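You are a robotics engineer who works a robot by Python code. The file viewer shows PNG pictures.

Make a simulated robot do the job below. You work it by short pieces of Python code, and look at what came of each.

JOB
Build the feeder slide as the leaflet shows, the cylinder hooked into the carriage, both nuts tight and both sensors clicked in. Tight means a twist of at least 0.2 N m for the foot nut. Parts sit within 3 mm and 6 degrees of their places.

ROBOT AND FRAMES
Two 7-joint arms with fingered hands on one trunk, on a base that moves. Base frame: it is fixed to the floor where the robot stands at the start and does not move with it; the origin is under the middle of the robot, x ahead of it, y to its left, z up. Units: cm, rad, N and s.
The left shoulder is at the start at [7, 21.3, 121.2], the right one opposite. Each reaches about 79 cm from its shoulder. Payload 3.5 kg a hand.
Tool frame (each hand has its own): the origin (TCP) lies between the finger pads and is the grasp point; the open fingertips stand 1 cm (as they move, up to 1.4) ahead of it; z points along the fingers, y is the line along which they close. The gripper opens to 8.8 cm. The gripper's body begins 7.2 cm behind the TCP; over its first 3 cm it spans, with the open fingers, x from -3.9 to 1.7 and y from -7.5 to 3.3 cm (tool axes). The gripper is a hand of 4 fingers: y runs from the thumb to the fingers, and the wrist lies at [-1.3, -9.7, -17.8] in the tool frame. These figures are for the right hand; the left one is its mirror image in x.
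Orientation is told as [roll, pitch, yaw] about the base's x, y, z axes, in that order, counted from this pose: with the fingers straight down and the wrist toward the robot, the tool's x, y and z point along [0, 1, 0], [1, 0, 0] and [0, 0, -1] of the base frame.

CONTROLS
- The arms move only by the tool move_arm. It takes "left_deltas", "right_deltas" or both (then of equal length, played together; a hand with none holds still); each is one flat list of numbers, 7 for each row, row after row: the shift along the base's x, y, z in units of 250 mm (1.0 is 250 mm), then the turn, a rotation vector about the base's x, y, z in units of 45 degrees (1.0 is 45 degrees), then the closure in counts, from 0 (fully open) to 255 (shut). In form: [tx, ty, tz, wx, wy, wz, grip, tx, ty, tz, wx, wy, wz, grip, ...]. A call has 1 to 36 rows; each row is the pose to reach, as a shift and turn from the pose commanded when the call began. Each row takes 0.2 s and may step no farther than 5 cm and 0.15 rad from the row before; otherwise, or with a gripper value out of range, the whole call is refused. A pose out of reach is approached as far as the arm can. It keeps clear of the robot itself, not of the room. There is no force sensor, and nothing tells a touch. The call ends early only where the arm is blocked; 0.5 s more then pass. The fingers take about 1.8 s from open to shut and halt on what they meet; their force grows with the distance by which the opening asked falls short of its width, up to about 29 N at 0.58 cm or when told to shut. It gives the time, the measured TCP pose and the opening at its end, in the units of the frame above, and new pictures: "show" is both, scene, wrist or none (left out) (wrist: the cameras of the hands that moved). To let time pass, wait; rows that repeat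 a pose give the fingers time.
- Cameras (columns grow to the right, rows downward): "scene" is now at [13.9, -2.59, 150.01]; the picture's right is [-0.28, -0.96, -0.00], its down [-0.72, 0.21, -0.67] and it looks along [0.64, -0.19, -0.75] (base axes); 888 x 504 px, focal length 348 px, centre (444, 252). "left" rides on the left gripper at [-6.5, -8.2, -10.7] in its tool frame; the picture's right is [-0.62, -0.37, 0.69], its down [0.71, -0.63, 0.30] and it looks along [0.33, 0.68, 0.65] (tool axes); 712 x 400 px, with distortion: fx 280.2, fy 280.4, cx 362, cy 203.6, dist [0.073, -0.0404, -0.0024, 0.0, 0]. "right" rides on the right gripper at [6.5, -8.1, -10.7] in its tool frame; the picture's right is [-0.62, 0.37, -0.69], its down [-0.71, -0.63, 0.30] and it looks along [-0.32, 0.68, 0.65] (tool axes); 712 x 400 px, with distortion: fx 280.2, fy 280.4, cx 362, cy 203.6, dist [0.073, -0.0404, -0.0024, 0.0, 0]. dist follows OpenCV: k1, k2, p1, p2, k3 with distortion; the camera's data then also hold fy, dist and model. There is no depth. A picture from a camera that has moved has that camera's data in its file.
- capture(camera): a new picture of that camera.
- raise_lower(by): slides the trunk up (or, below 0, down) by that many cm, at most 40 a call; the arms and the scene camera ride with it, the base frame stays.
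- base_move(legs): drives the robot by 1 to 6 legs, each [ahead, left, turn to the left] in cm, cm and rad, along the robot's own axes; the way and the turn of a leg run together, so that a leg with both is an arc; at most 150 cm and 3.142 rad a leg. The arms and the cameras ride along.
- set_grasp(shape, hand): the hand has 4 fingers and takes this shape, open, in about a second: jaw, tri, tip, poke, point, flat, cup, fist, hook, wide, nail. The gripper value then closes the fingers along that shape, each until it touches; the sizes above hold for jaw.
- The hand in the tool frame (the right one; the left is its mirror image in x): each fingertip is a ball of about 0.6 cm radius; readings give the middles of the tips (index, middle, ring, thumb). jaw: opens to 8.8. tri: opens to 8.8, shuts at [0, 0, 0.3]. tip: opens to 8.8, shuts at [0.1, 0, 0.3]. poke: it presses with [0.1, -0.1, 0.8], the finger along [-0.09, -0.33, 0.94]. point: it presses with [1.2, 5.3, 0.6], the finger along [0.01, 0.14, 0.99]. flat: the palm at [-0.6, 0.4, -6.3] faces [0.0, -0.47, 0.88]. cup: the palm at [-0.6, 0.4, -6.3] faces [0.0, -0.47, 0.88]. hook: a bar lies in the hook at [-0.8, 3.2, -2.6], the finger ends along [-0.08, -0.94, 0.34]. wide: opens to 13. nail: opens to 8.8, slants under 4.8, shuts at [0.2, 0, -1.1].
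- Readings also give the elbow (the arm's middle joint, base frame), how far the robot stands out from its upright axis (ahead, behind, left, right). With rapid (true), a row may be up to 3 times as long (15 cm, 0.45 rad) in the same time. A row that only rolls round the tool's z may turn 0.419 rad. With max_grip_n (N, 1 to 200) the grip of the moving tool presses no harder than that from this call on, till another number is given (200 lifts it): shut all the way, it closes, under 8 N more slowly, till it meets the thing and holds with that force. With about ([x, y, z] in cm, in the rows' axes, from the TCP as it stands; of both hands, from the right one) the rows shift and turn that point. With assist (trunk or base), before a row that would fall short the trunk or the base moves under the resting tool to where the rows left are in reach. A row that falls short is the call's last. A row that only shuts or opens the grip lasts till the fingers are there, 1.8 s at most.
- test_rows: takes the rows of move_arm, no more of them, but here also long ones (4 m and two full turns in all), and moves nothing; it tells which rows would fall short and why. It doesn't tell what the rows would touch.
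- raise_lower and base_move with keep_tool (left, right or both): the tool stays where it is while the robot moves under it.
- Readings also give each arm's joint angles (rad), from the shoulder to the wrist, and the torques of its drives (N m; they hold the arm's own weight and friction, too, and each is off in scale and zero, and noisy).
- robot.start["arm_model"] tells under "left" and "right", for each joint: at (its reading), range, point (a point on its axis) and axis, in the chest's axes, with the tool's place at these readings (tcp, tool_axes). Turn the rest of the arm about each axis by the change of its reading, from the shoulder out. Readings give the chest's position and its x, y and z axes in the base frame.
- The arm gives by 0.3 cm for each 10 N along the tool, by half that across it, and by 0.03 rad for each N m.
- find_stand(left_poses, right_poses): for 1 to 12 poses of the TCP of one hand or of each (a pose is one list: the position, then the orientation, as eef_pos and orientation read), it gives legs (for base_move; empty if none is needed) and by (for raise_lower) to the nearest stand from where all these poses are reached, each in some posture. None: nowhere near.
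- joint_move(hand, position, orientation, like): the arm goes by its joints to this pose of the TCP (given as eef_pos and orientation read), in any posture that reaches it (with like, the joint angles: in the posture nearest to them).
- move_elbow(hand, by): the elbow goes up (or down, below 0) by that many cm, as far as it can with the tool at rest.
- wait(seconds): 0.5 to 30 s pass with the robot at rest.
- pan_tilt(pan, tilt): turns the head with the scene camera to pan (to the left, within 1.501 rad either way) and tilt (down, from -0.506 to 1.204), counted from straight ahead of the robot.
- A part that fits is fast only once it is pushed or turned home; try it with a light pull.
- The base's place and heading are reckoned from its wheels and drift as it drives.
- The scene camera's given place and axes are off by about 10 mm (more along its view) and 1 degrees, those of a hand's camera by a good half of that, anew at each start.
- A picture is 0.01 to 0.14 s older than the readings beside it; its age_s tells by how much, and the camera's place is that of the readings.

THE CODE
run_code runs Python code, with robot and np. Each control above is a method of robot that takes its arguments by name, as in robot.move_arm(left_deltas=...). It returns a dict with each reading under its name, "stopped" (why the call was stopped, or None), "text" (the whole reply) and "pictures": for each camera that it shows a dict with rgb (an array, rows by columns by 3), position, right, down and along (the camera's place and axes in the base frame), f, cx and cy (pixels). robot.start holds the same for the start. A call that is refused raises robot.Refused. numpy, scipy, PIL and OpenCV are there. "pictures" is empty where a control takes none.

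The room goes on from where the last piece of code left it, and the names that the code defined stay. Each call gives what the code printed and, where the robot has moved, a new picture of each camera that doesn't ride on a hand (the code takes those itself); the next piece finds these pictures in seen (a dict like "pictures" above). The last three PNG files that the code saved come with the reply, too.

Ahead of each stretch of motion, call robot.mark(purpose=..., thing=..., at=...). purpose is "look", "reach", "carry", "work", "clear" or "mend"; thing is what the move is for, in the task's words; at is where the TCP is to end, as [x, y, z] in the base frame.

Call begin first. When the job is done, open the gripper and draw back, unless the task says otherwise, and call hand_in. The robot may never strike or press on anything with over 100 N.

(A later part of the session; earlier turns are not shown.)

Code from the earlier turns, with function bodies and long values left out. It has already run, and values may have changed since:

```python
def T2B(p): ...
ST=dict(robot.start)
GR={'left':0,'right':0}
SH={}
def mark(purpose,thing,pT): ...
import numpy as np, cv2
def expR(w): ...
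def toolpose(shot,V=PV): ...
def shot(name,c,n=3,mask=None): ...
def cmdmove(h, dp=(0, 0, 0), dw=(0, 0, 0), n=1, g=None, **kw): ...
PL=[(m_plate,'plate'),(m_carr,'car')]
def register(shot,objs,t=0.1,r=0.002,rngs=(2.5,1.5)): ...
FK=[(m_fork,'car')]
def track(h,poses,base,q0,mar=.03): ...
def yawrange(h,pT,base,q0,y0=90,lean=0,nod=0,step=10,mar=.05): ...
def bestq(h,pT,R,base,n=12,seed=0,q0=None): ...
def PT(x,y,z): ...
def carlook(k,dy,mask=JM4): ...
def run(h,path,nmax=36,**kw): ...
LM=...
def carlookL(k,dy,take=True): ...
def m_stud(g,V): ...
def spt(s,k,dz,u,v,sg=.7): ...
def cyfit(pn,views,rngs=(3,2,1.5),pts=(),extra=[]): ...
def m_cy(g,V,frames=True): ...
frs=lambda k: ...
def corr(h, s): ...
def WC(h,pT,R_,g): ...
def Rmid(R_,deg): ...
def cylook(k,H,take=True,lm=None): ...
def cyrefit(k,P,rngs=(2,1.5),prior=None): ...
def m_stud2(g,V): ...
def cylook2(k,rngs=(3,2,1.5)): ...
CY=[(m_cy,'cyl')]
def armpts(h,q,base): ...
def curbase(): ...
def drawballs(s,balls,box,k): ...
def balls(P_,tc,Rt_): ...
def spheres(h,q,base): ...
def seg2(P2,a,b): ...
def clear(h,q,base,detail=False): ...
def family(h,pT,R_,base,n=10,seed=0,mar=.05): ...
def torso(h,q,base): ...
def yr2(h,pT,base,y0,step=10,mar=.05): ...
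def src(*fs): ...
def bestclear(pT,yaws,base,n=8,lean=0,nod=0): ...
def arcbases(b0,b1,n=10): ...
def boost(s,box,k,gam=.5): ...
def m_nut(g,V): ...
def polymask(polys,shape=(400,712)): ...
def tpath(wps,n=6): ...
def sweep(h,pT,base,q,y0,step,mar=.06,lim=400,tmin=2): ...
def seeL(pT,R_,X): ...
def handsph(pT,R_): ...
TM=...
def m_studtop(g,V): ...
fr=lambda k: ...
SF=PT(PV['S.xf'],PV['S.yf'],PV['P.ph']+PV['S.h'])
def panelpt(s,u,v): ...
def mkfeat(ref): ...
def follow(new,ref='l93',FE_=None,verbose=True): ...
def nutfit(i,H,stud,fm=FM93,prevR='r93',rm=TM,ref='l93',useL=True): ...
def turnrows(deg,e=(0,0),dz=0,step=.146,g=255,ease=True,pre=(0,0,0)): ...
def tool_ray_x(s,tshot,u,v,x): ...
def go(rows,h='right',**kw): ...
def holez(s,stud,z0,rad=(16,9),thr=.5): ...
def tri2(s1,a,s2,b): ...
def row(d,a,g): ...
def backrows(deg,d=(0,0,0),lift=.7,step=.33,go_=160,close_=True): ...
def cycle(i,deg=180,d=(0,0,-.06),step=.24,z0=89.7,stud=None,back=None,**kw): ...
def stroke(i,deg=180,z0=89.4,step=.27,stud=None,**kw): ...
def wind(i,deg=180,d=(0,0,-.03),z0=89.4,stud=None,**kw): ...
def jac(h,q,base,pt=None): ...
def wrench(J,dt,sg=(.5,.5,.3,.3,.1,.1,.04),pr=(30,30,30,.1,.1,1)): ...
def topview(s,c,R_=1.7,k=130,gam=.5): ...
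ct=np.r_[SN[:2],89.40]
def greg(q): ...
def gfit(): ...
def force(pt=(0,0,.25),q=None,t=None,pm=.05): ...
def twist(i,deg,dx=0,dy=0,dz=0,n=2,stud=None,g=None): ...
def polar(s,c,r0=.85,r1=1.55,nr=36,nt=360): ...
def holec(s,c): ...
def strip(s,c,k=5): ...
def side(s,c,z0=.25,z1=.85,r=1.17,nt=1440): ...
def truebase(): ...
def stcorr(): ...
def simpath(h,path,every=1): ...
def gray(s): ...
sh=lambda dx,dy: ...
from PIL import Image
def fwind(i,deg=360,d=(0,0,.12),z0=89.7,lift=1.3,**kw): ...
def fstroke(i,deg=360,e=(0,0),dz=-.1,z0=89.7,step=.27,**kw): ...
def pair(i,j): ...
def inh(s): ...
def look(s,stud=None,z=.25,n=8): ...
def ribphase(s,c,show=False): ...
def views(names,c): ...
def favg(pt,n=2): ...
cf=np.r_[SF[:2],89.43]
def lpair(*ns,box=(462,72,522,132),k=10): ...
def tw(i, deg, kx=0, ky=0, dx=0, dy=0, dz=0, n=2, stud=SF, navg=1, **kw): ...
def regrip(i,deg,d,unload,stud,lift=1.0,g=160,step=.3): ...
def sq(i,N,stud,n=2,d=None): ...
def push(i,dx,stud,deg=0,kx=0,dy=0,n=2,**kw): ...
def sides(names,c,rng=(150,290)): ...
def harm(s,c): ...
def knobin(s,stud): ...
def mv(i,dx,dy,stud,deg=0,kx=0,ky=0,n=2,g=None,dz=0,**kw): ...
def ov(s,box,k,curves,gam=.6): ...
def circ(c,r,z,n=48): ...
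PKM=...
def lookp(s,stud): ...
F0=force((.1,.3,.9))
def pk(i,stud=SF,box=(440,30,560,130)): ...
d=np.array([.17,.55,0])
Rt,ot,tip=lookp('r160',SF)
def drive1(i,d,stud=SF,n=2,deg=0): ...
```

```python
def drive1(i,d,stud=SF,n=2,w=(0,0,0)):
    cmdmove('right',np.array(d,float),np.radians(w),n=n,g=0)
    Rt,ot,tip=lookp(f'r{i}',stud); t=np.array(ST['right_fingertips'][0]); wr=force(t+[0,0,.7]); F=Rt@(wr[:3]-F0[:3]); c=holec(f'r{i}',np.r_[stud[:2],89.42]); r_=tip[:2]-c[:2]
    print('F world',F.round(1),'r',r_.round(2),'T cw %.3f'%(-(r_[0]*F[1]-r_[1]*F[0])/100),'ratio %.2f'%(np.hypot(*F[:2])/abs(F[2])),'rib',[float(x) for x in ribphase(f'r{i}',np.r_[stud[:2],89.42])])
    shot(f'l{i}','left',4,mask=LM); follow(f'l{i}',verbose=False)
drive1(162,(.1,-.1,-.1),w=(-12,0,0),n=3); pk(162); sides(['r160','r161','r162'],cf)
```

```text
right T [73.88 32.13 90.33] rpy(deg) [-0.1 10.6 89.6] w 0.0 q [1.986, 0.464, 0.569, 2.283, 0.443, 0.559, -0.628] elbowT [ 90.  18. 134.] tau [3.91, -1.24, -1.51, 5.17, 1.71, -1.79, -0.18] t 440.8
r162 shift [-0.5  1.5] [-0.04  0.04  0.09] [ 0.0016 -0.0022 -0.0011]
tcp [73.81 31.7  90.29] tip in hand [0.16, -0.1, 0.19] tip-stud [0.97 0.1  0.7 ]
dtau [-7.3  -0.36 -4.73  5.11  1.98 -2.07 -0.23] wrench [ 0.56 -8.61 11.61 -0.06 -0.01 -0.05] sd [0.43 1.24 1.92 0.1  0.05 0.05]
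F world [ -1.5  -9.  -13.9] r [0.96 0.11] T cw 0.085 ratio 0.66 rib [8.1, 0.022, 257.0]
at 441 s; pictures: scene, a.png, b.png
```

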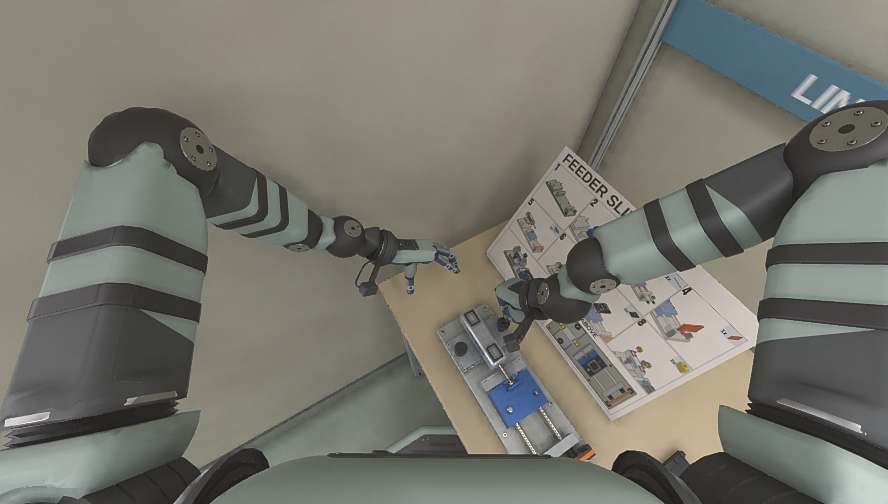

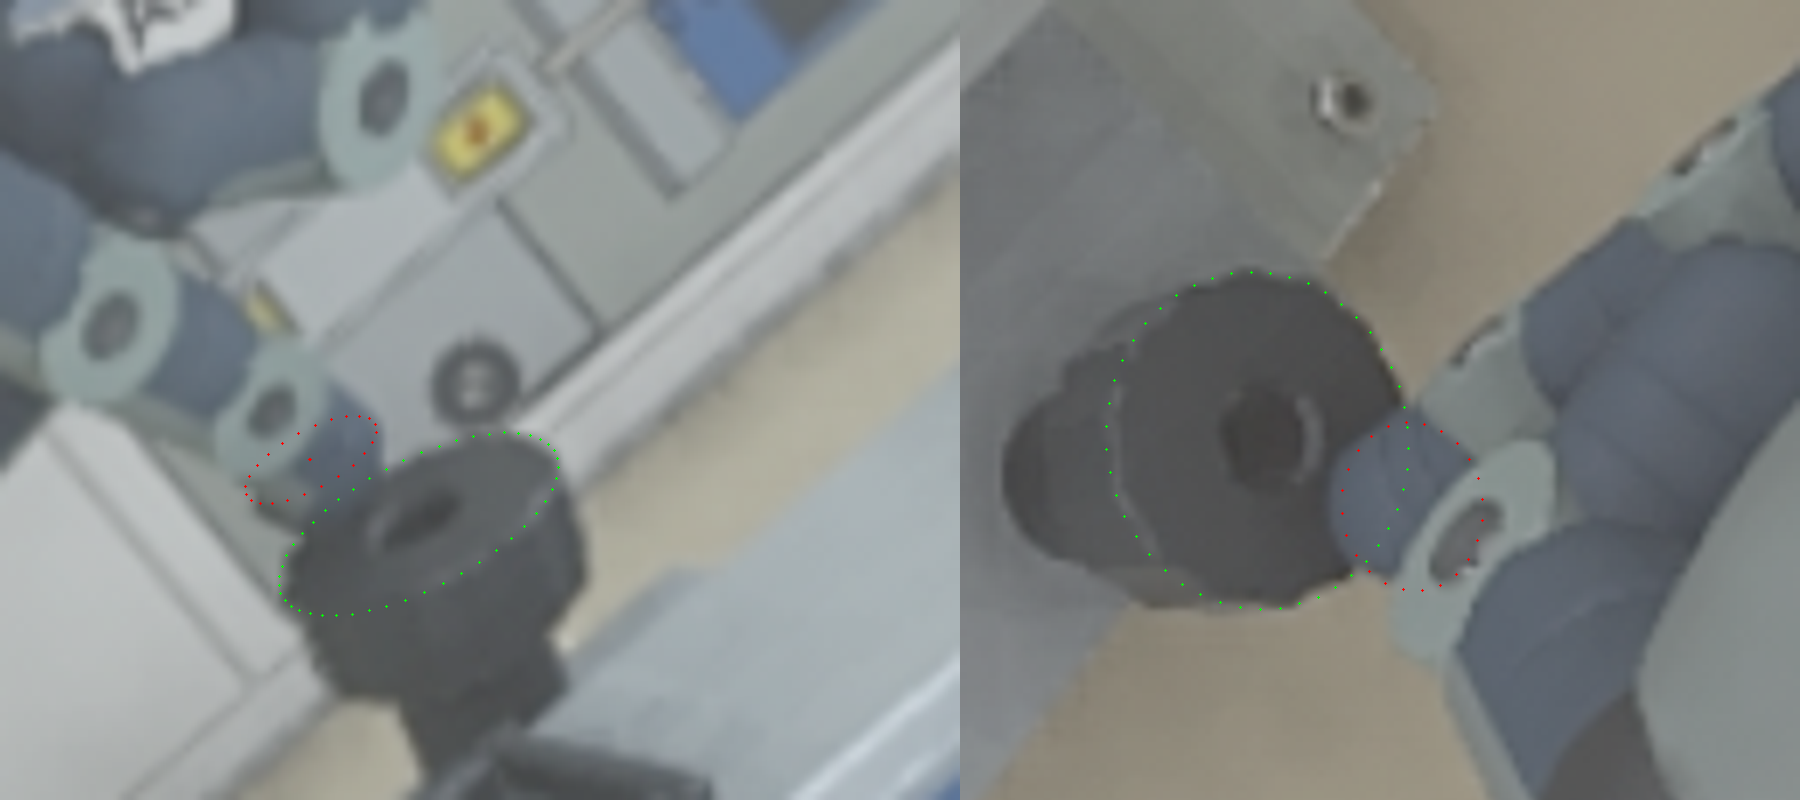

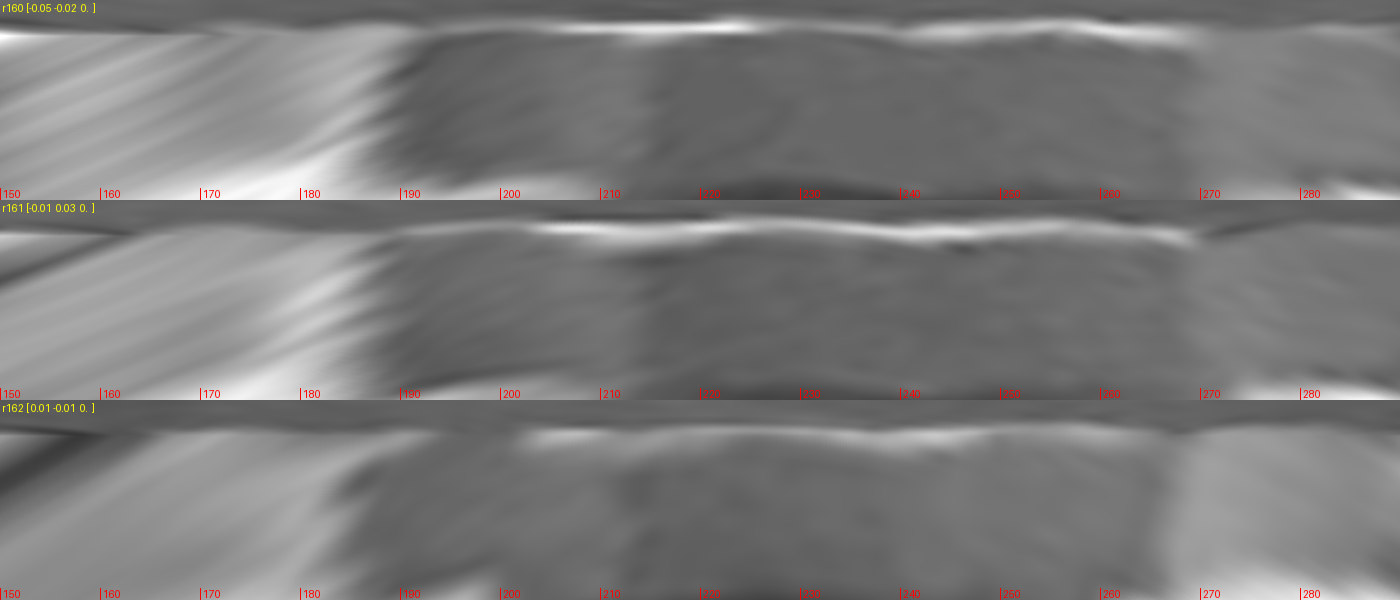

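```python
drive1(163,(0,-.28,-.42)); pk(163); sides(['r161','r162','r163'],cf)
```

```text
right T [73.88 32.2  90.31] rpy(deg) [-0.2 10.6 89.8] w 0.0 q [1.984, 0.459, 0.569, 2.279, 0.442, 0.557, -0.632] elbowT [ 90.  18. 134.] tau [-1.05, -1.89, -3.75, 6.18, 2.16, -2.84, -0.33] t 441.6
r163 shift [0. 1.] [-0.04  0.    0.1 ] [ 0.0028 -0.0001 -0.0013]
tcp [73.81 31.73 90.28] tip in hand [0.16, -0.1, 0.19] tip-stud [0.97 0.14 0.69]
dtau [-12.29  -1.03  -6.97   6.12   2.43  -3.12  -0.38] wrench [ 2.96 -6.71 25.5  -0.05 -0.01 -0.22] sd [0.43 1.24 1.91 0.1  0.05 0.05]
F world [ -3.8  -9.6 -28. ] r [0.99 0.17] T cw 0.088 ratio 0.37 rib [8.0, 0.016, 244.0]
at 442 s; pictures: scene, a.png, b.png
```

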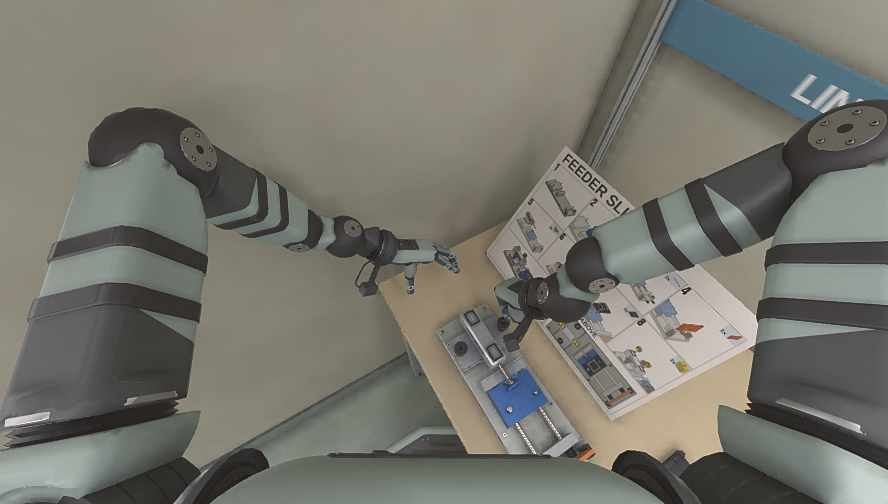

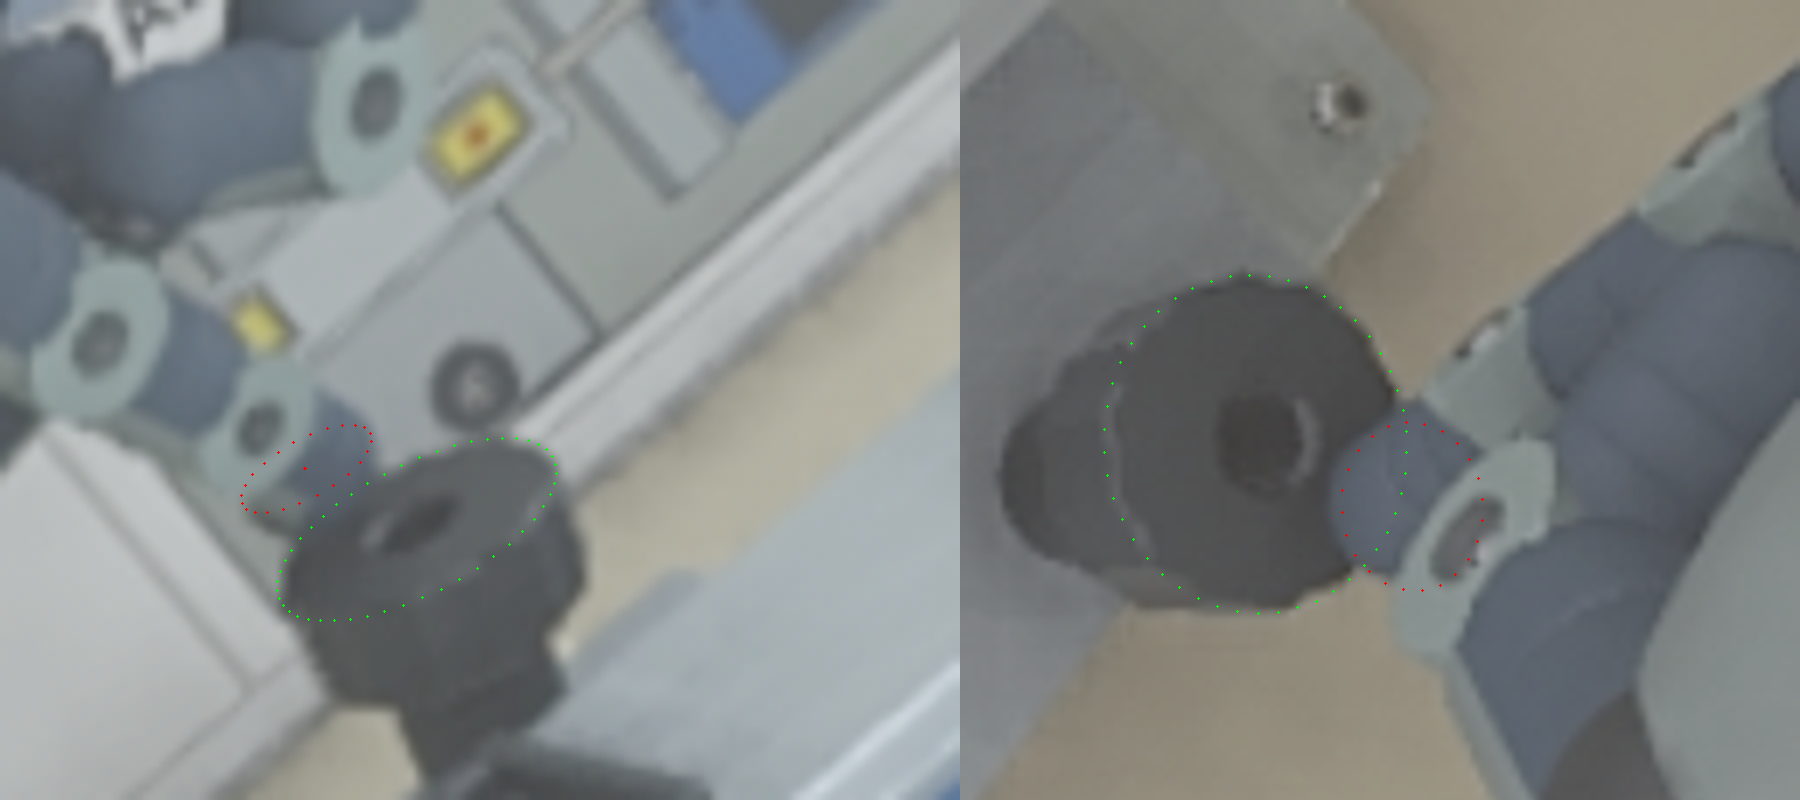

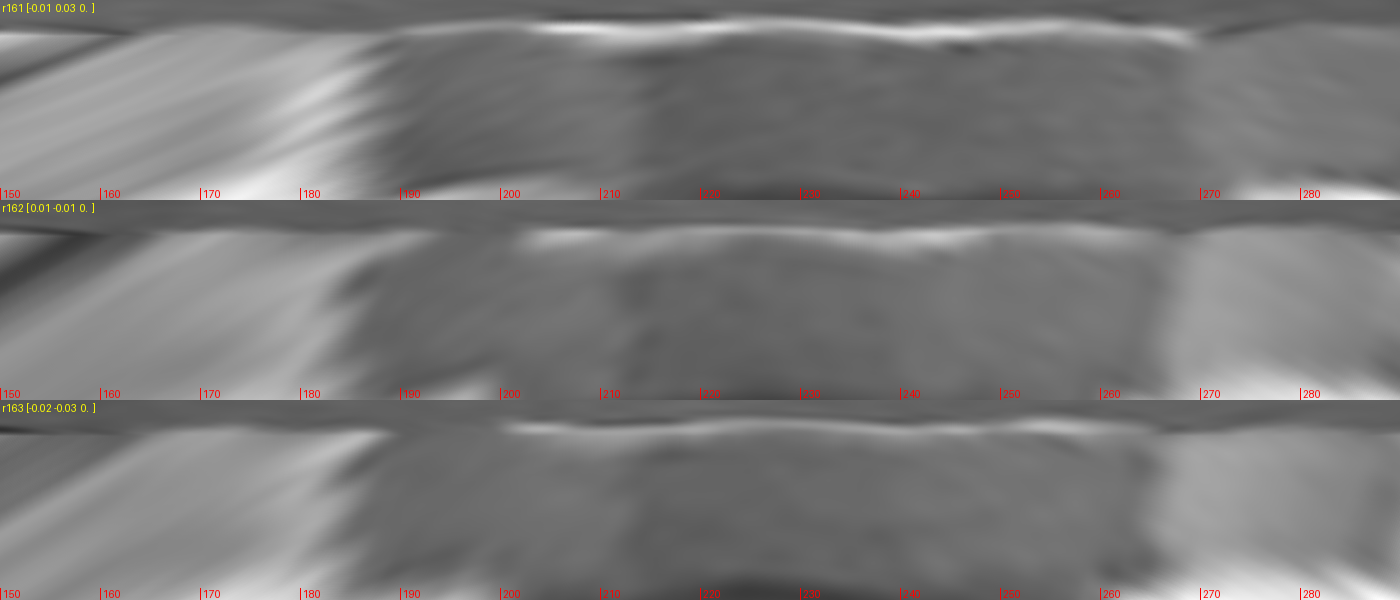

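```python
drive1(164,(.1,-.6,-.1)); pk(164); sides(['r162','r163','r164'],cf)
```

```text
right T [73.62 31.82 90.42] rpy(deg) [-0.1 10.1 89.7] w 0.0 q [1.988, 0.473, 0.56, 2.297, 0.433, 0.576, -0.642] elbowT [ 90.  18. 134.] tau [-1.32, -1.32, -5.45, 7.69, 3.13, -3.38, -0.49] t 442.4
r164 shift [-5.  -1.5] [0.18 0.07 0.11] [ 0.0006 -0.003  -0.0019]
tcp [73.77 31.42 90.41] tip in hand [0.2, 0.09, 0.28] tip-stud [0.89 0.   0.69]
dtau [-12.44  -0.4   -8.63   7.55   3.4   -3.66  -0.54] wrench [  1.14 -12.59  23.14  -0.06  -0.01  -0.27] sd [0.44 1.26 1.95 0.1  0.05 0.05]
F world [ -2.1 -14.9 -24.7] r [0.87 0.01] T cw 0.129 ratio 0.61 rib [9.0, 0.021, 239.0]
at 442 s; pictures: scene, a.png, b.png
```

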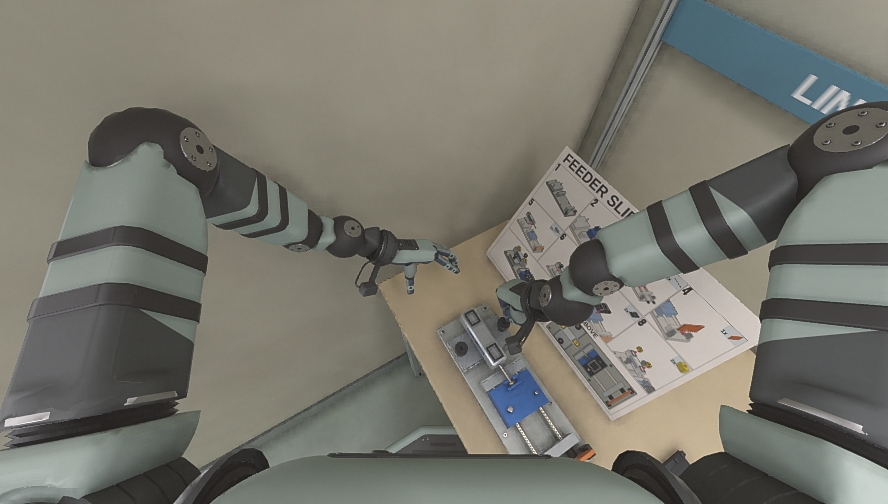

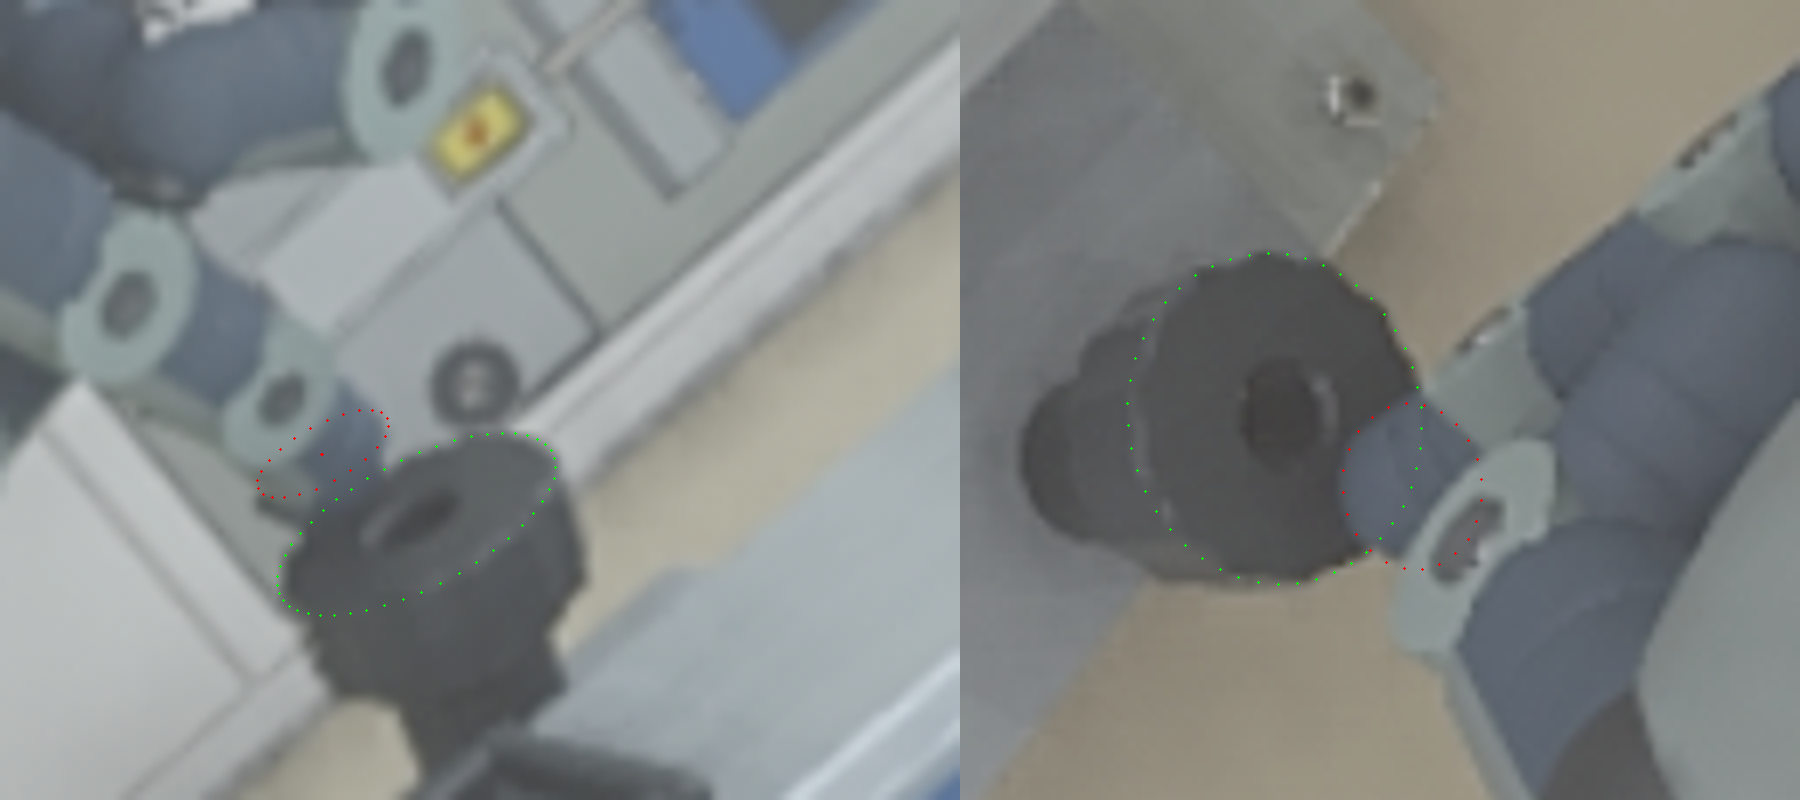

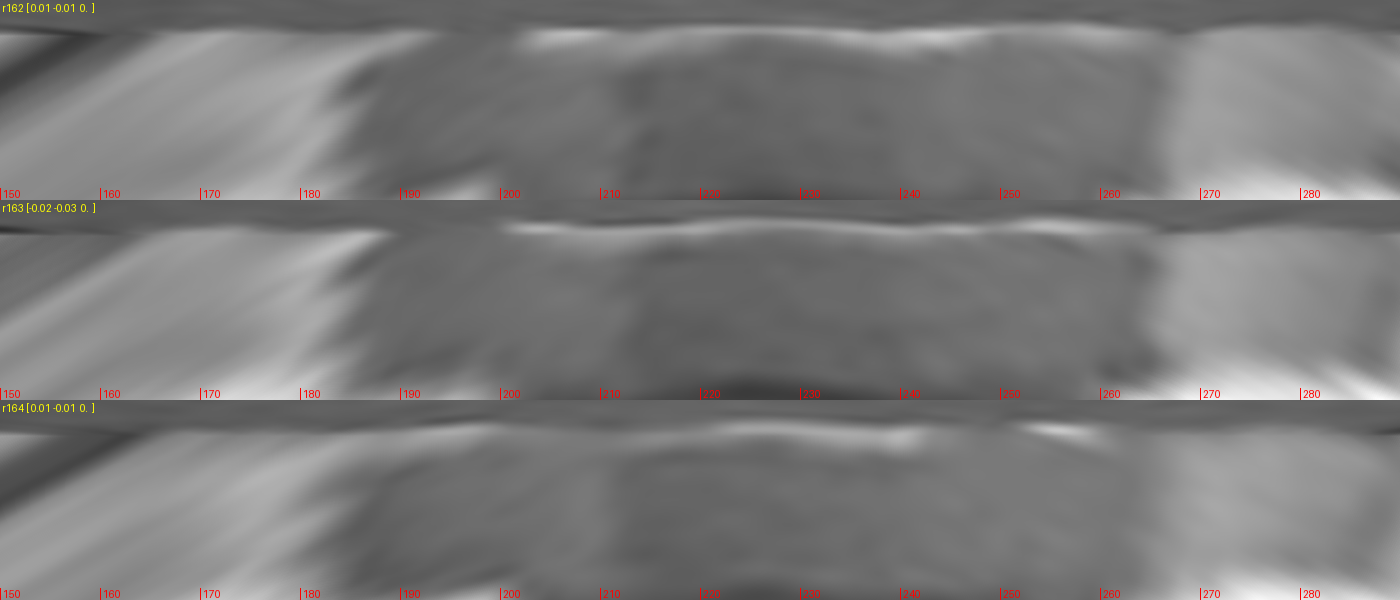

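```python
drive1(165,(.12,-.7,-.52),n=3); pk(165); sides(['r162','r164','r165'],cf)
```

```text
right T [73.75 31.57 90.56] rpy(deg) [-0.1  9.3 89.6] w 0.0 q [1.974, 0.51, 0.569, 2.311, 0.429, 0.602, -0.674] elbowT [ 91.  17. 133.] tau [-6.98, -1.54, -9.37, 9.49, 4.98, -4.91, -0.72] t 443.5
r165 shift [-2.5  2.5] [0.02 0.1  0.04] [ 0.0041 -0.0009 -0.0012]
tcp [73.74 31.2  90.47] tip in hand [0.1, 0.29, 0.32] tip-stud [ 0.96 -0.03  0.68]
dtau [-17.97  -0.53 -12.62   9.21   5.28  -5.19  -0.77] wrench [  0.83 -17.57  33.76  -0.04  -0.01  -0.4 ] sd [0.44 1.28 1.98 0.1  0.05 0.05]
F world [ -2.  -21.  -34.6] r [ 1.   -0.02] T cw 0.211 ratio 0.61 rib [6.6, 0.017, 233.0]
at 443 s; pictures: scene, a.png, b.png
```

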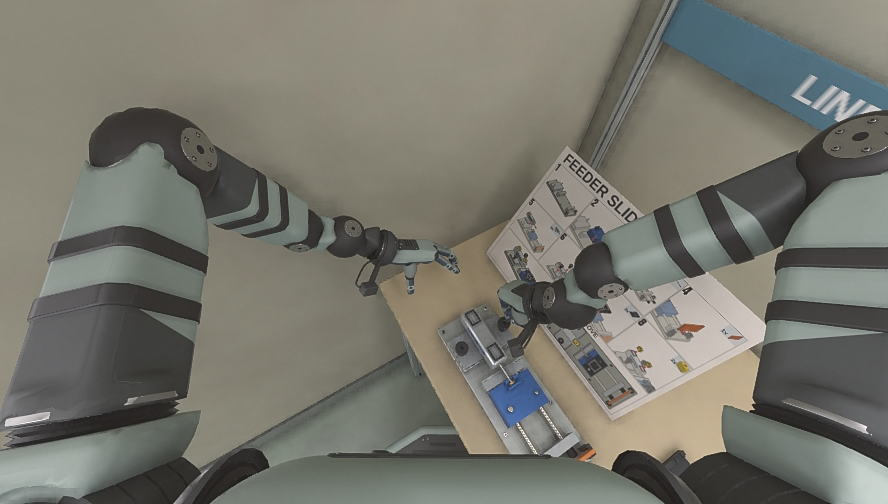

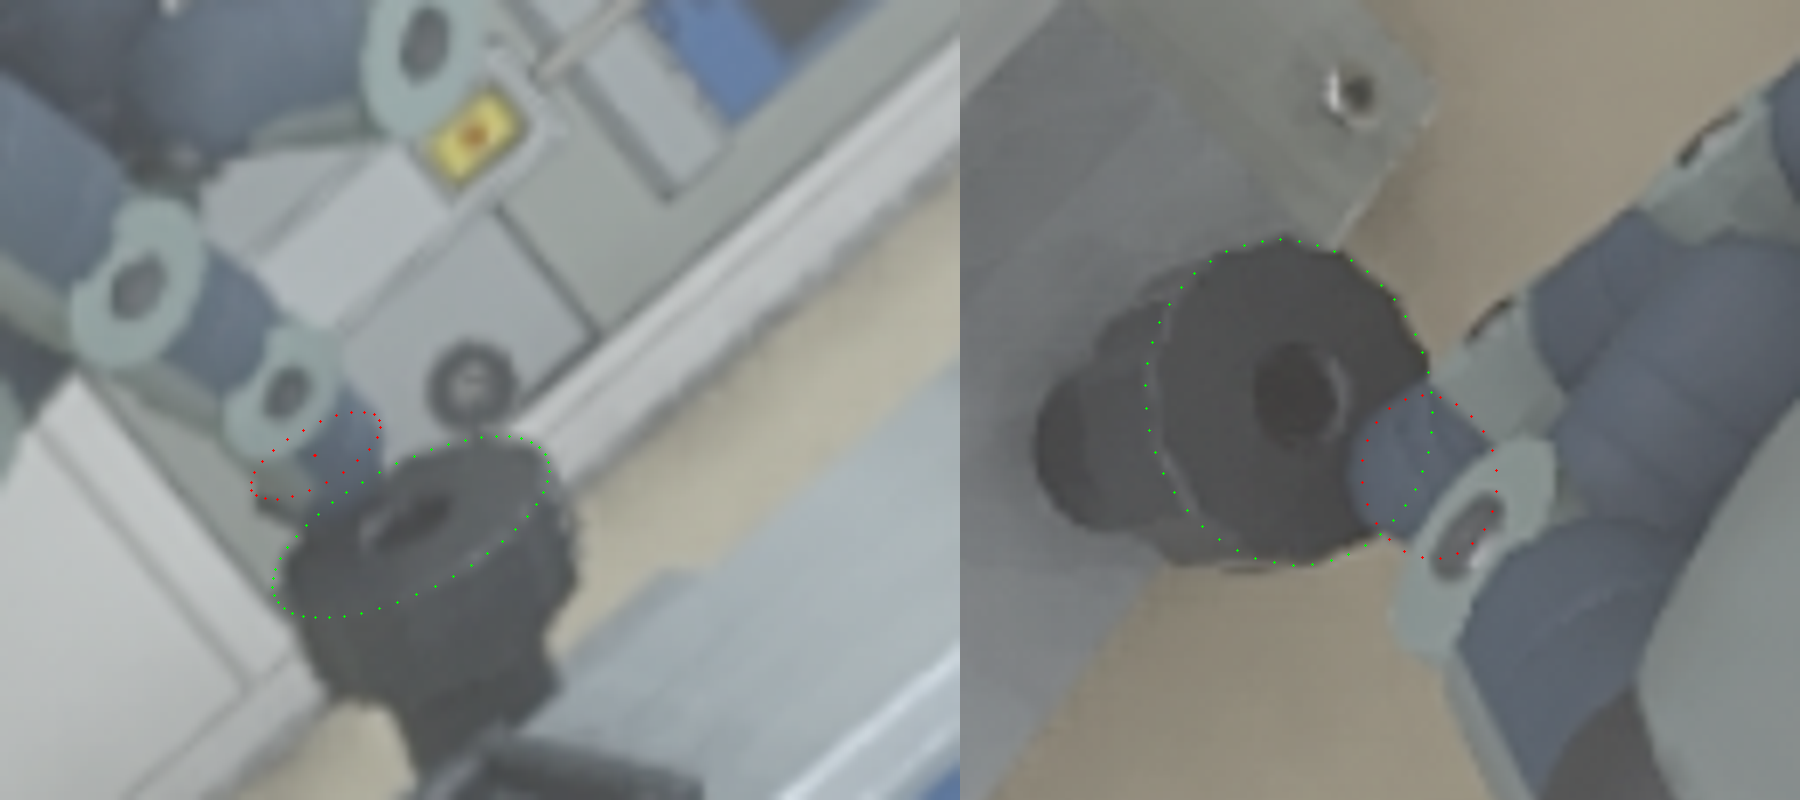

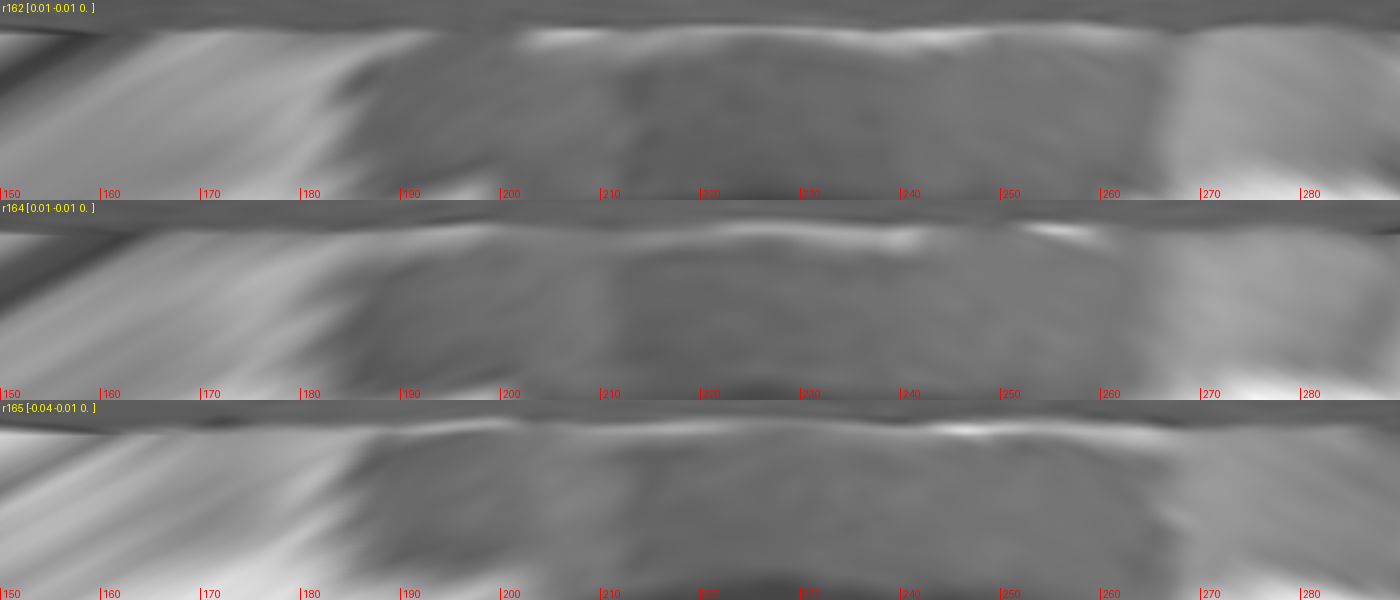

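```python
drive1(166,(.12,-.72,-.55),n=3); pk(166); sides(['r162','r165','r166'],cf)
```

```text
STOPPED stopped in row 3 (right hand): the arm was blocked; the commanded pose is now the measured one
right T [74.23 31.33 90.5 ] rpy(deg) [ 0.3  8.6 89.5] w 0.0 q [1.979, 0.515, 0.565, 2.32, 0.422, 0.614, -0.675] elbowT [ 91.  17. 133.] tau [10.74, -1.67, 2.64, 1.1, -0.06, 0.13, 0.03] t 444.4
r166 shift [-2.  7.] [-0.16  0.23  0.12] [-0.0002 -0.0024  0.0003]
tcp [74.03 31.09 90.49] tip in hand [0.24, 0.07, 0.29] tip-stud [ 1.11 -0.35  0.77]
dtau [-0.2  -0.64 -0.6   0.8   0.24 -0.15 -0.02] wrench [-0.24 -1.65 -0.17 -0.02 -0.    0.02] sd [0.45 1.27 2.   0.1  0.05 0.05]
F world [-0.6  0.1 -3.6] r [ 1.12 -0.36] T cw 0.001 ratio 0.16 rib [3.5, 0.018, 258.0]
at 444 s; pictures: scene, a.png, b.png
```

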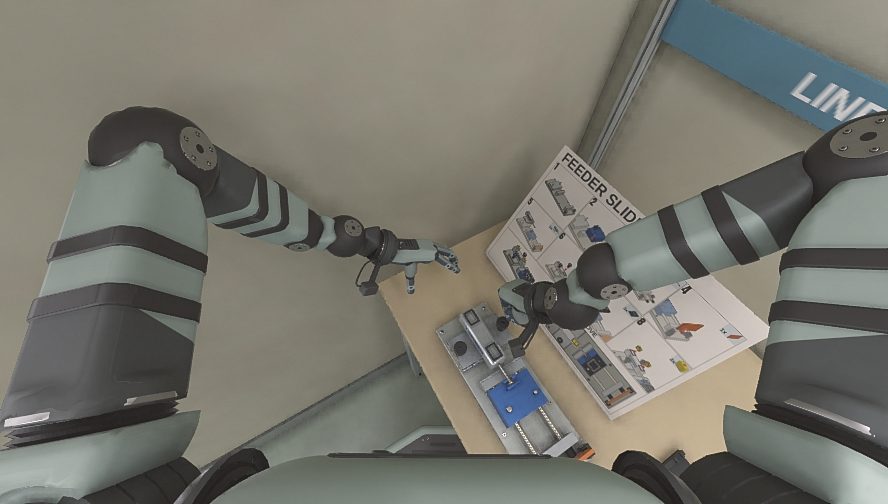

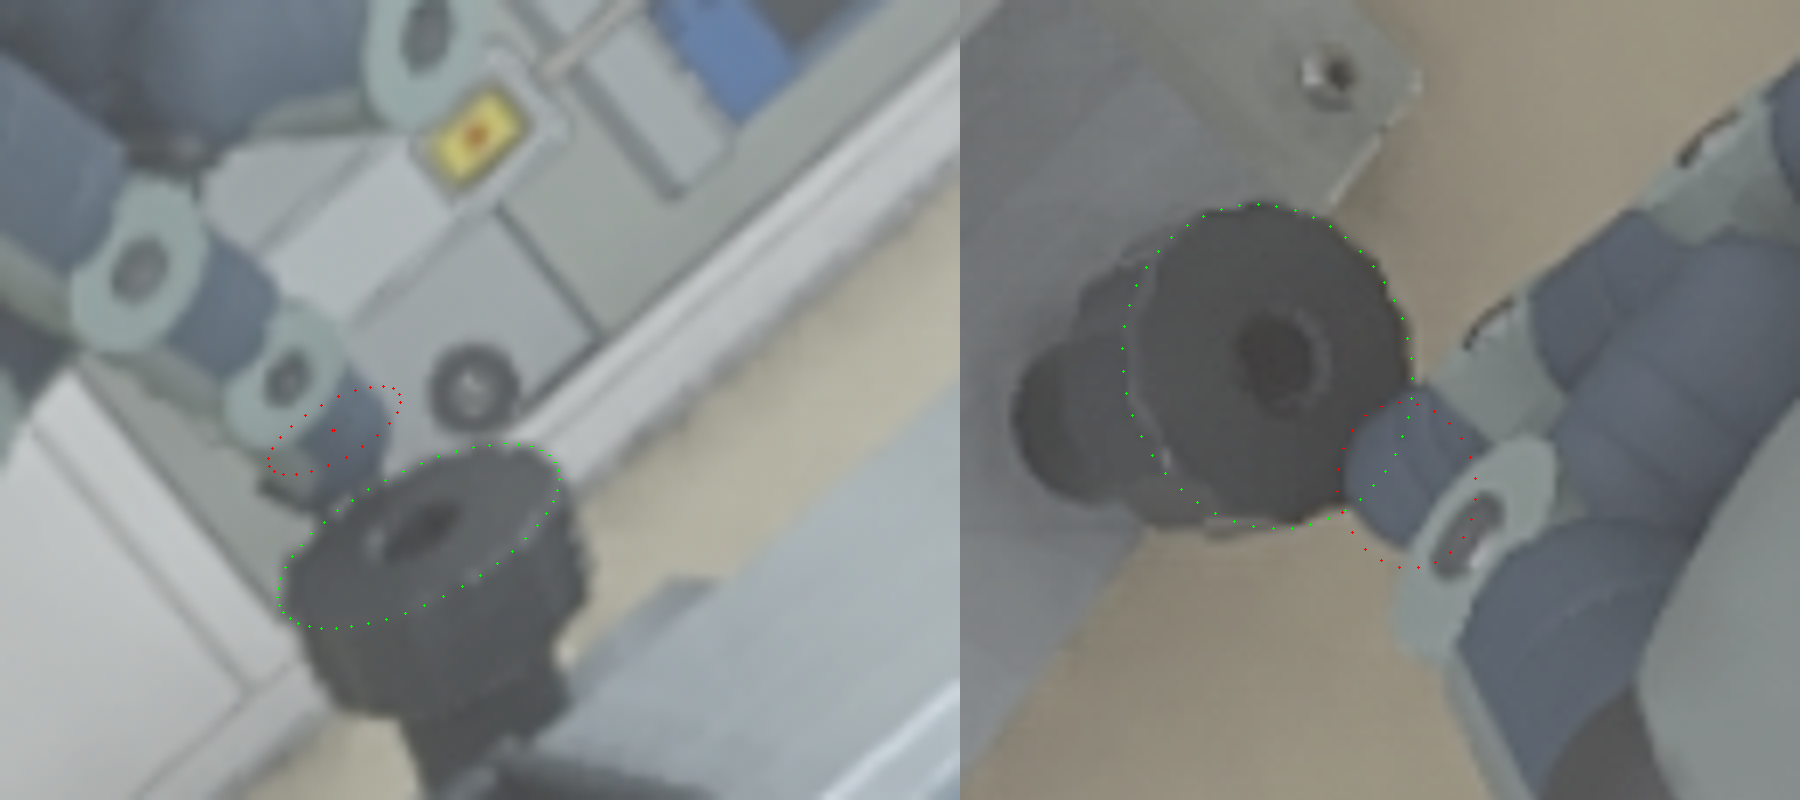

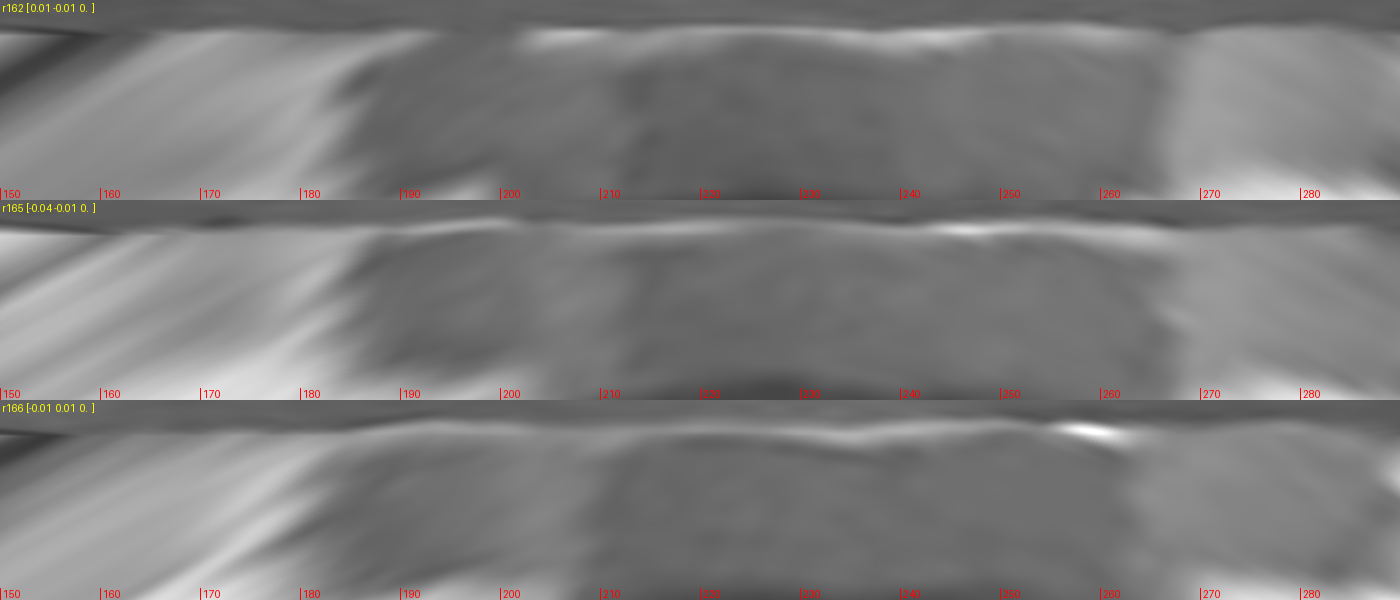

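```python
Rt,ot=toolpose('r166'); Rn=expR(np.radians([-10.5,0,0]))@Rt; tipH=np.array([.18,-.02,.24]); tgt=np.r_[SF[:2]+[1.22,.05],89.42+.70]-Rn@tipH; d=tgt-ot; print(d)
w=np.radians([-10.5,0,0])
def rw(d,w,g=0): return [float(v) for v in list(T2B(np.array(d,float))/25)+list(T2B(np.array(w,float))/(np.pi/4))+[g]]
go(rw(d*.2+[0,0,.45],w*.3)+rw(d*.8+[0,0,.45],w*.8)+rw(d+[0,0,.3],w)+rw(d,w)+rw(d+[0,-.05,-.35],w))
drive1(167,(0,-.55,-.3)); pk(167); sides(['r165','r166','r167'],cf)
```

```text
[ 0.05075378  0.52010996 -0.14654497]
right T [73.99 32.24 90.19] rpy(deg) [ 0.2 19.1 89.5] w 0.0 q [2.004, 0.384, 0.606, 2.189, 0.545, 0.335, -0.536] elbowT [ 88.  20. 135.] tau [9.17, -1.15, 1.55, 0.79, 0.33, -0.25, -0.08] t 445.8
right T [73.87 31.92 90.3 ] rpy(deg) [ 0.2 18.7 89.4] w 0.0 q [2.005, 0.391, 0.6, 2.203, 0.538, 0.351, -0.538] elbowT [ 88.  20. 135.] tau [6.21, -0.61, -0.3, 3.64, 0.96, -1.08, -0.17] t 446.5
r167 shift [-4.  -0.5] [0.12 0.07 0.06] [ 0.003  -0.0015 -0.0001]
tcp [73.96 31.52 90.23] tip in hand [0.2, -0.23, 0.2] tip-stud [ 1.07 -0.22  0.69]
dtau [-5.51 -0.01 -3.58  4.1   1.13 -1.34 -0.21] wrench [ 0.59 -2.96 12.22 -0.06 -0.01 -0.11] sd [0.4  1.12 1.6  0.1  0.05 0.05]
F world [ -1.6  -5.7 -14.9] r [ 1.09 -0.23] T cw 0.066 ratio 0.40 rib [4.6, 0.02, 233.0]
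at 447 s; pictures: scene, a.png, b.png
```

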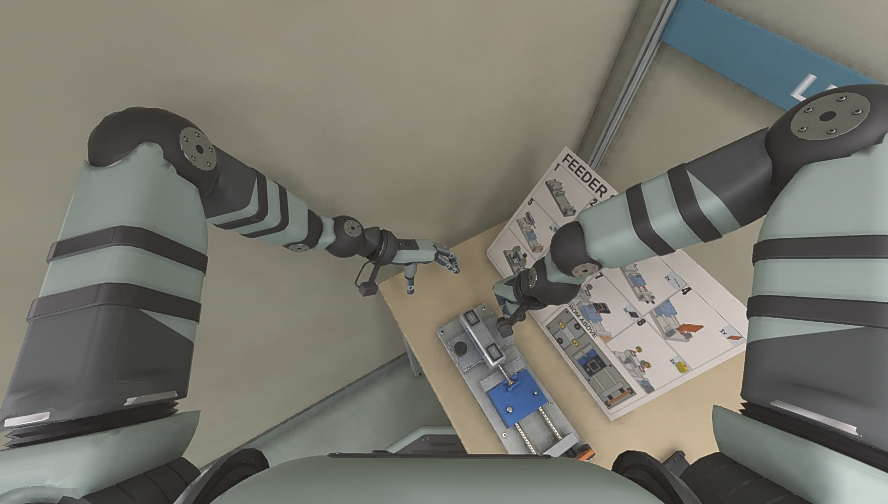

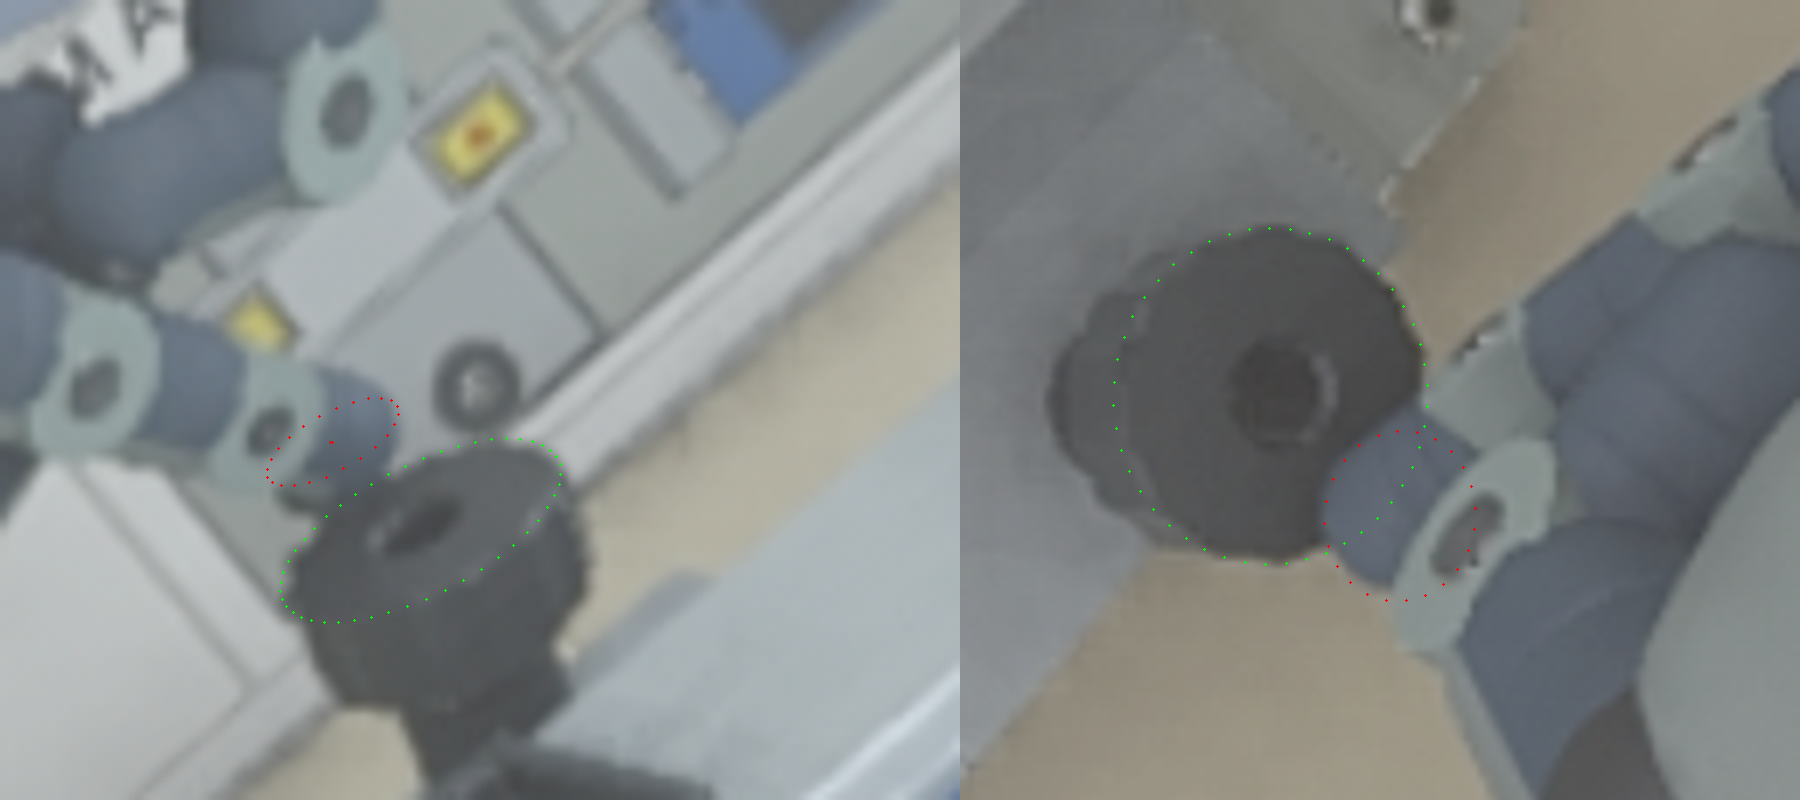

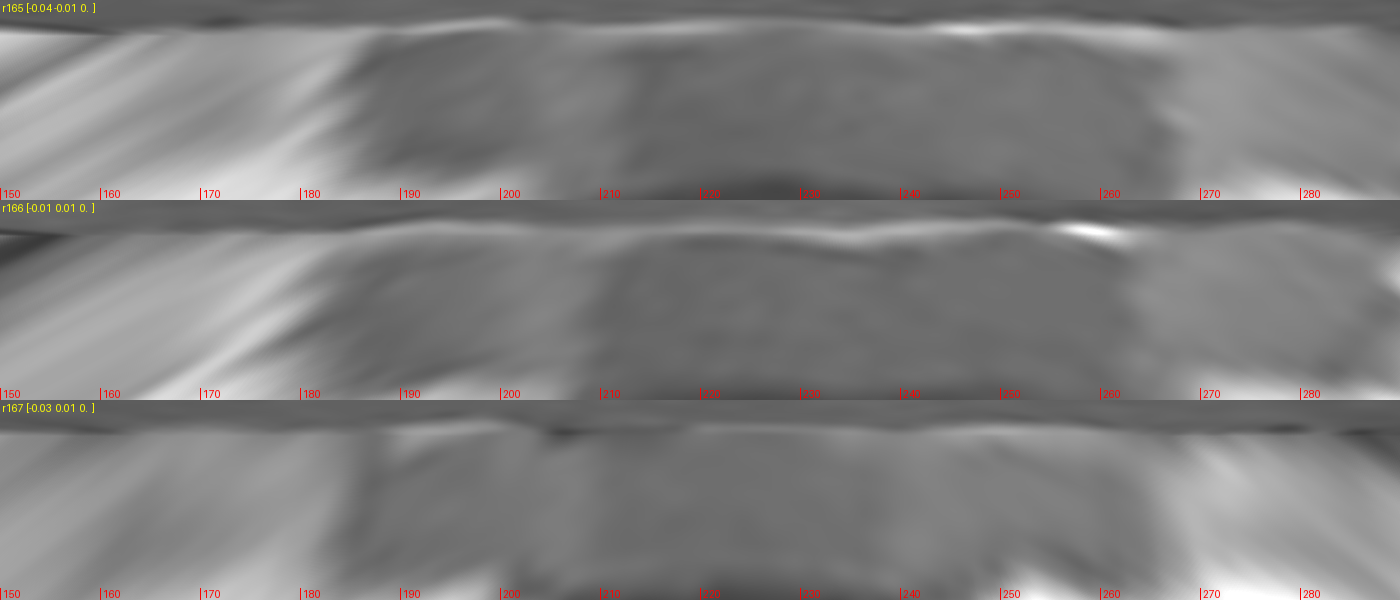

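```python
drive1(168,(0,-1.2,-.6),n=3); pk(168); sides(['r166','r167','r168'],cf)
```

```text
right T [73.91 31.5  90.41] rpy(deg) [ 0.2 17.5 89.2] w 0.0 q [2.011, 0.408, 0.592, 2.232, 0.527, 0.393, -0.541] elbowT [ 88.  19. 135.] tau [-2.58, -1.65, -4.47, 10.17, 2.35, -3.81, -0.36] t 447.6
r168 shift [-3.5  3. ] [0.03 0.16 0.07] [ 0.0018 -0.0001 -0.0012]
tcp [73.9  31.19 90.35] tip in hand [0.27, -0.05, 0.31] tip-stud [ 0.94 -0.41  0.65]
dtau [-14.14  -0.97  -7.71  10.53   2.53  -4.07  -0.4 ] wrench [  3.88 -11.25  26.66  -0.1   -0.02  -0.18] sd [0.4  1.15 1.66 0.1  0.05 0.05]
F world [ -5.3 -17.6 -26.3] r [ 0.93 -0.39] T cw 0.184 ratio 0.70 rib [3.9, 0.023, 240.0]
at 448 s; pictures: scene, a.png, b.png
```

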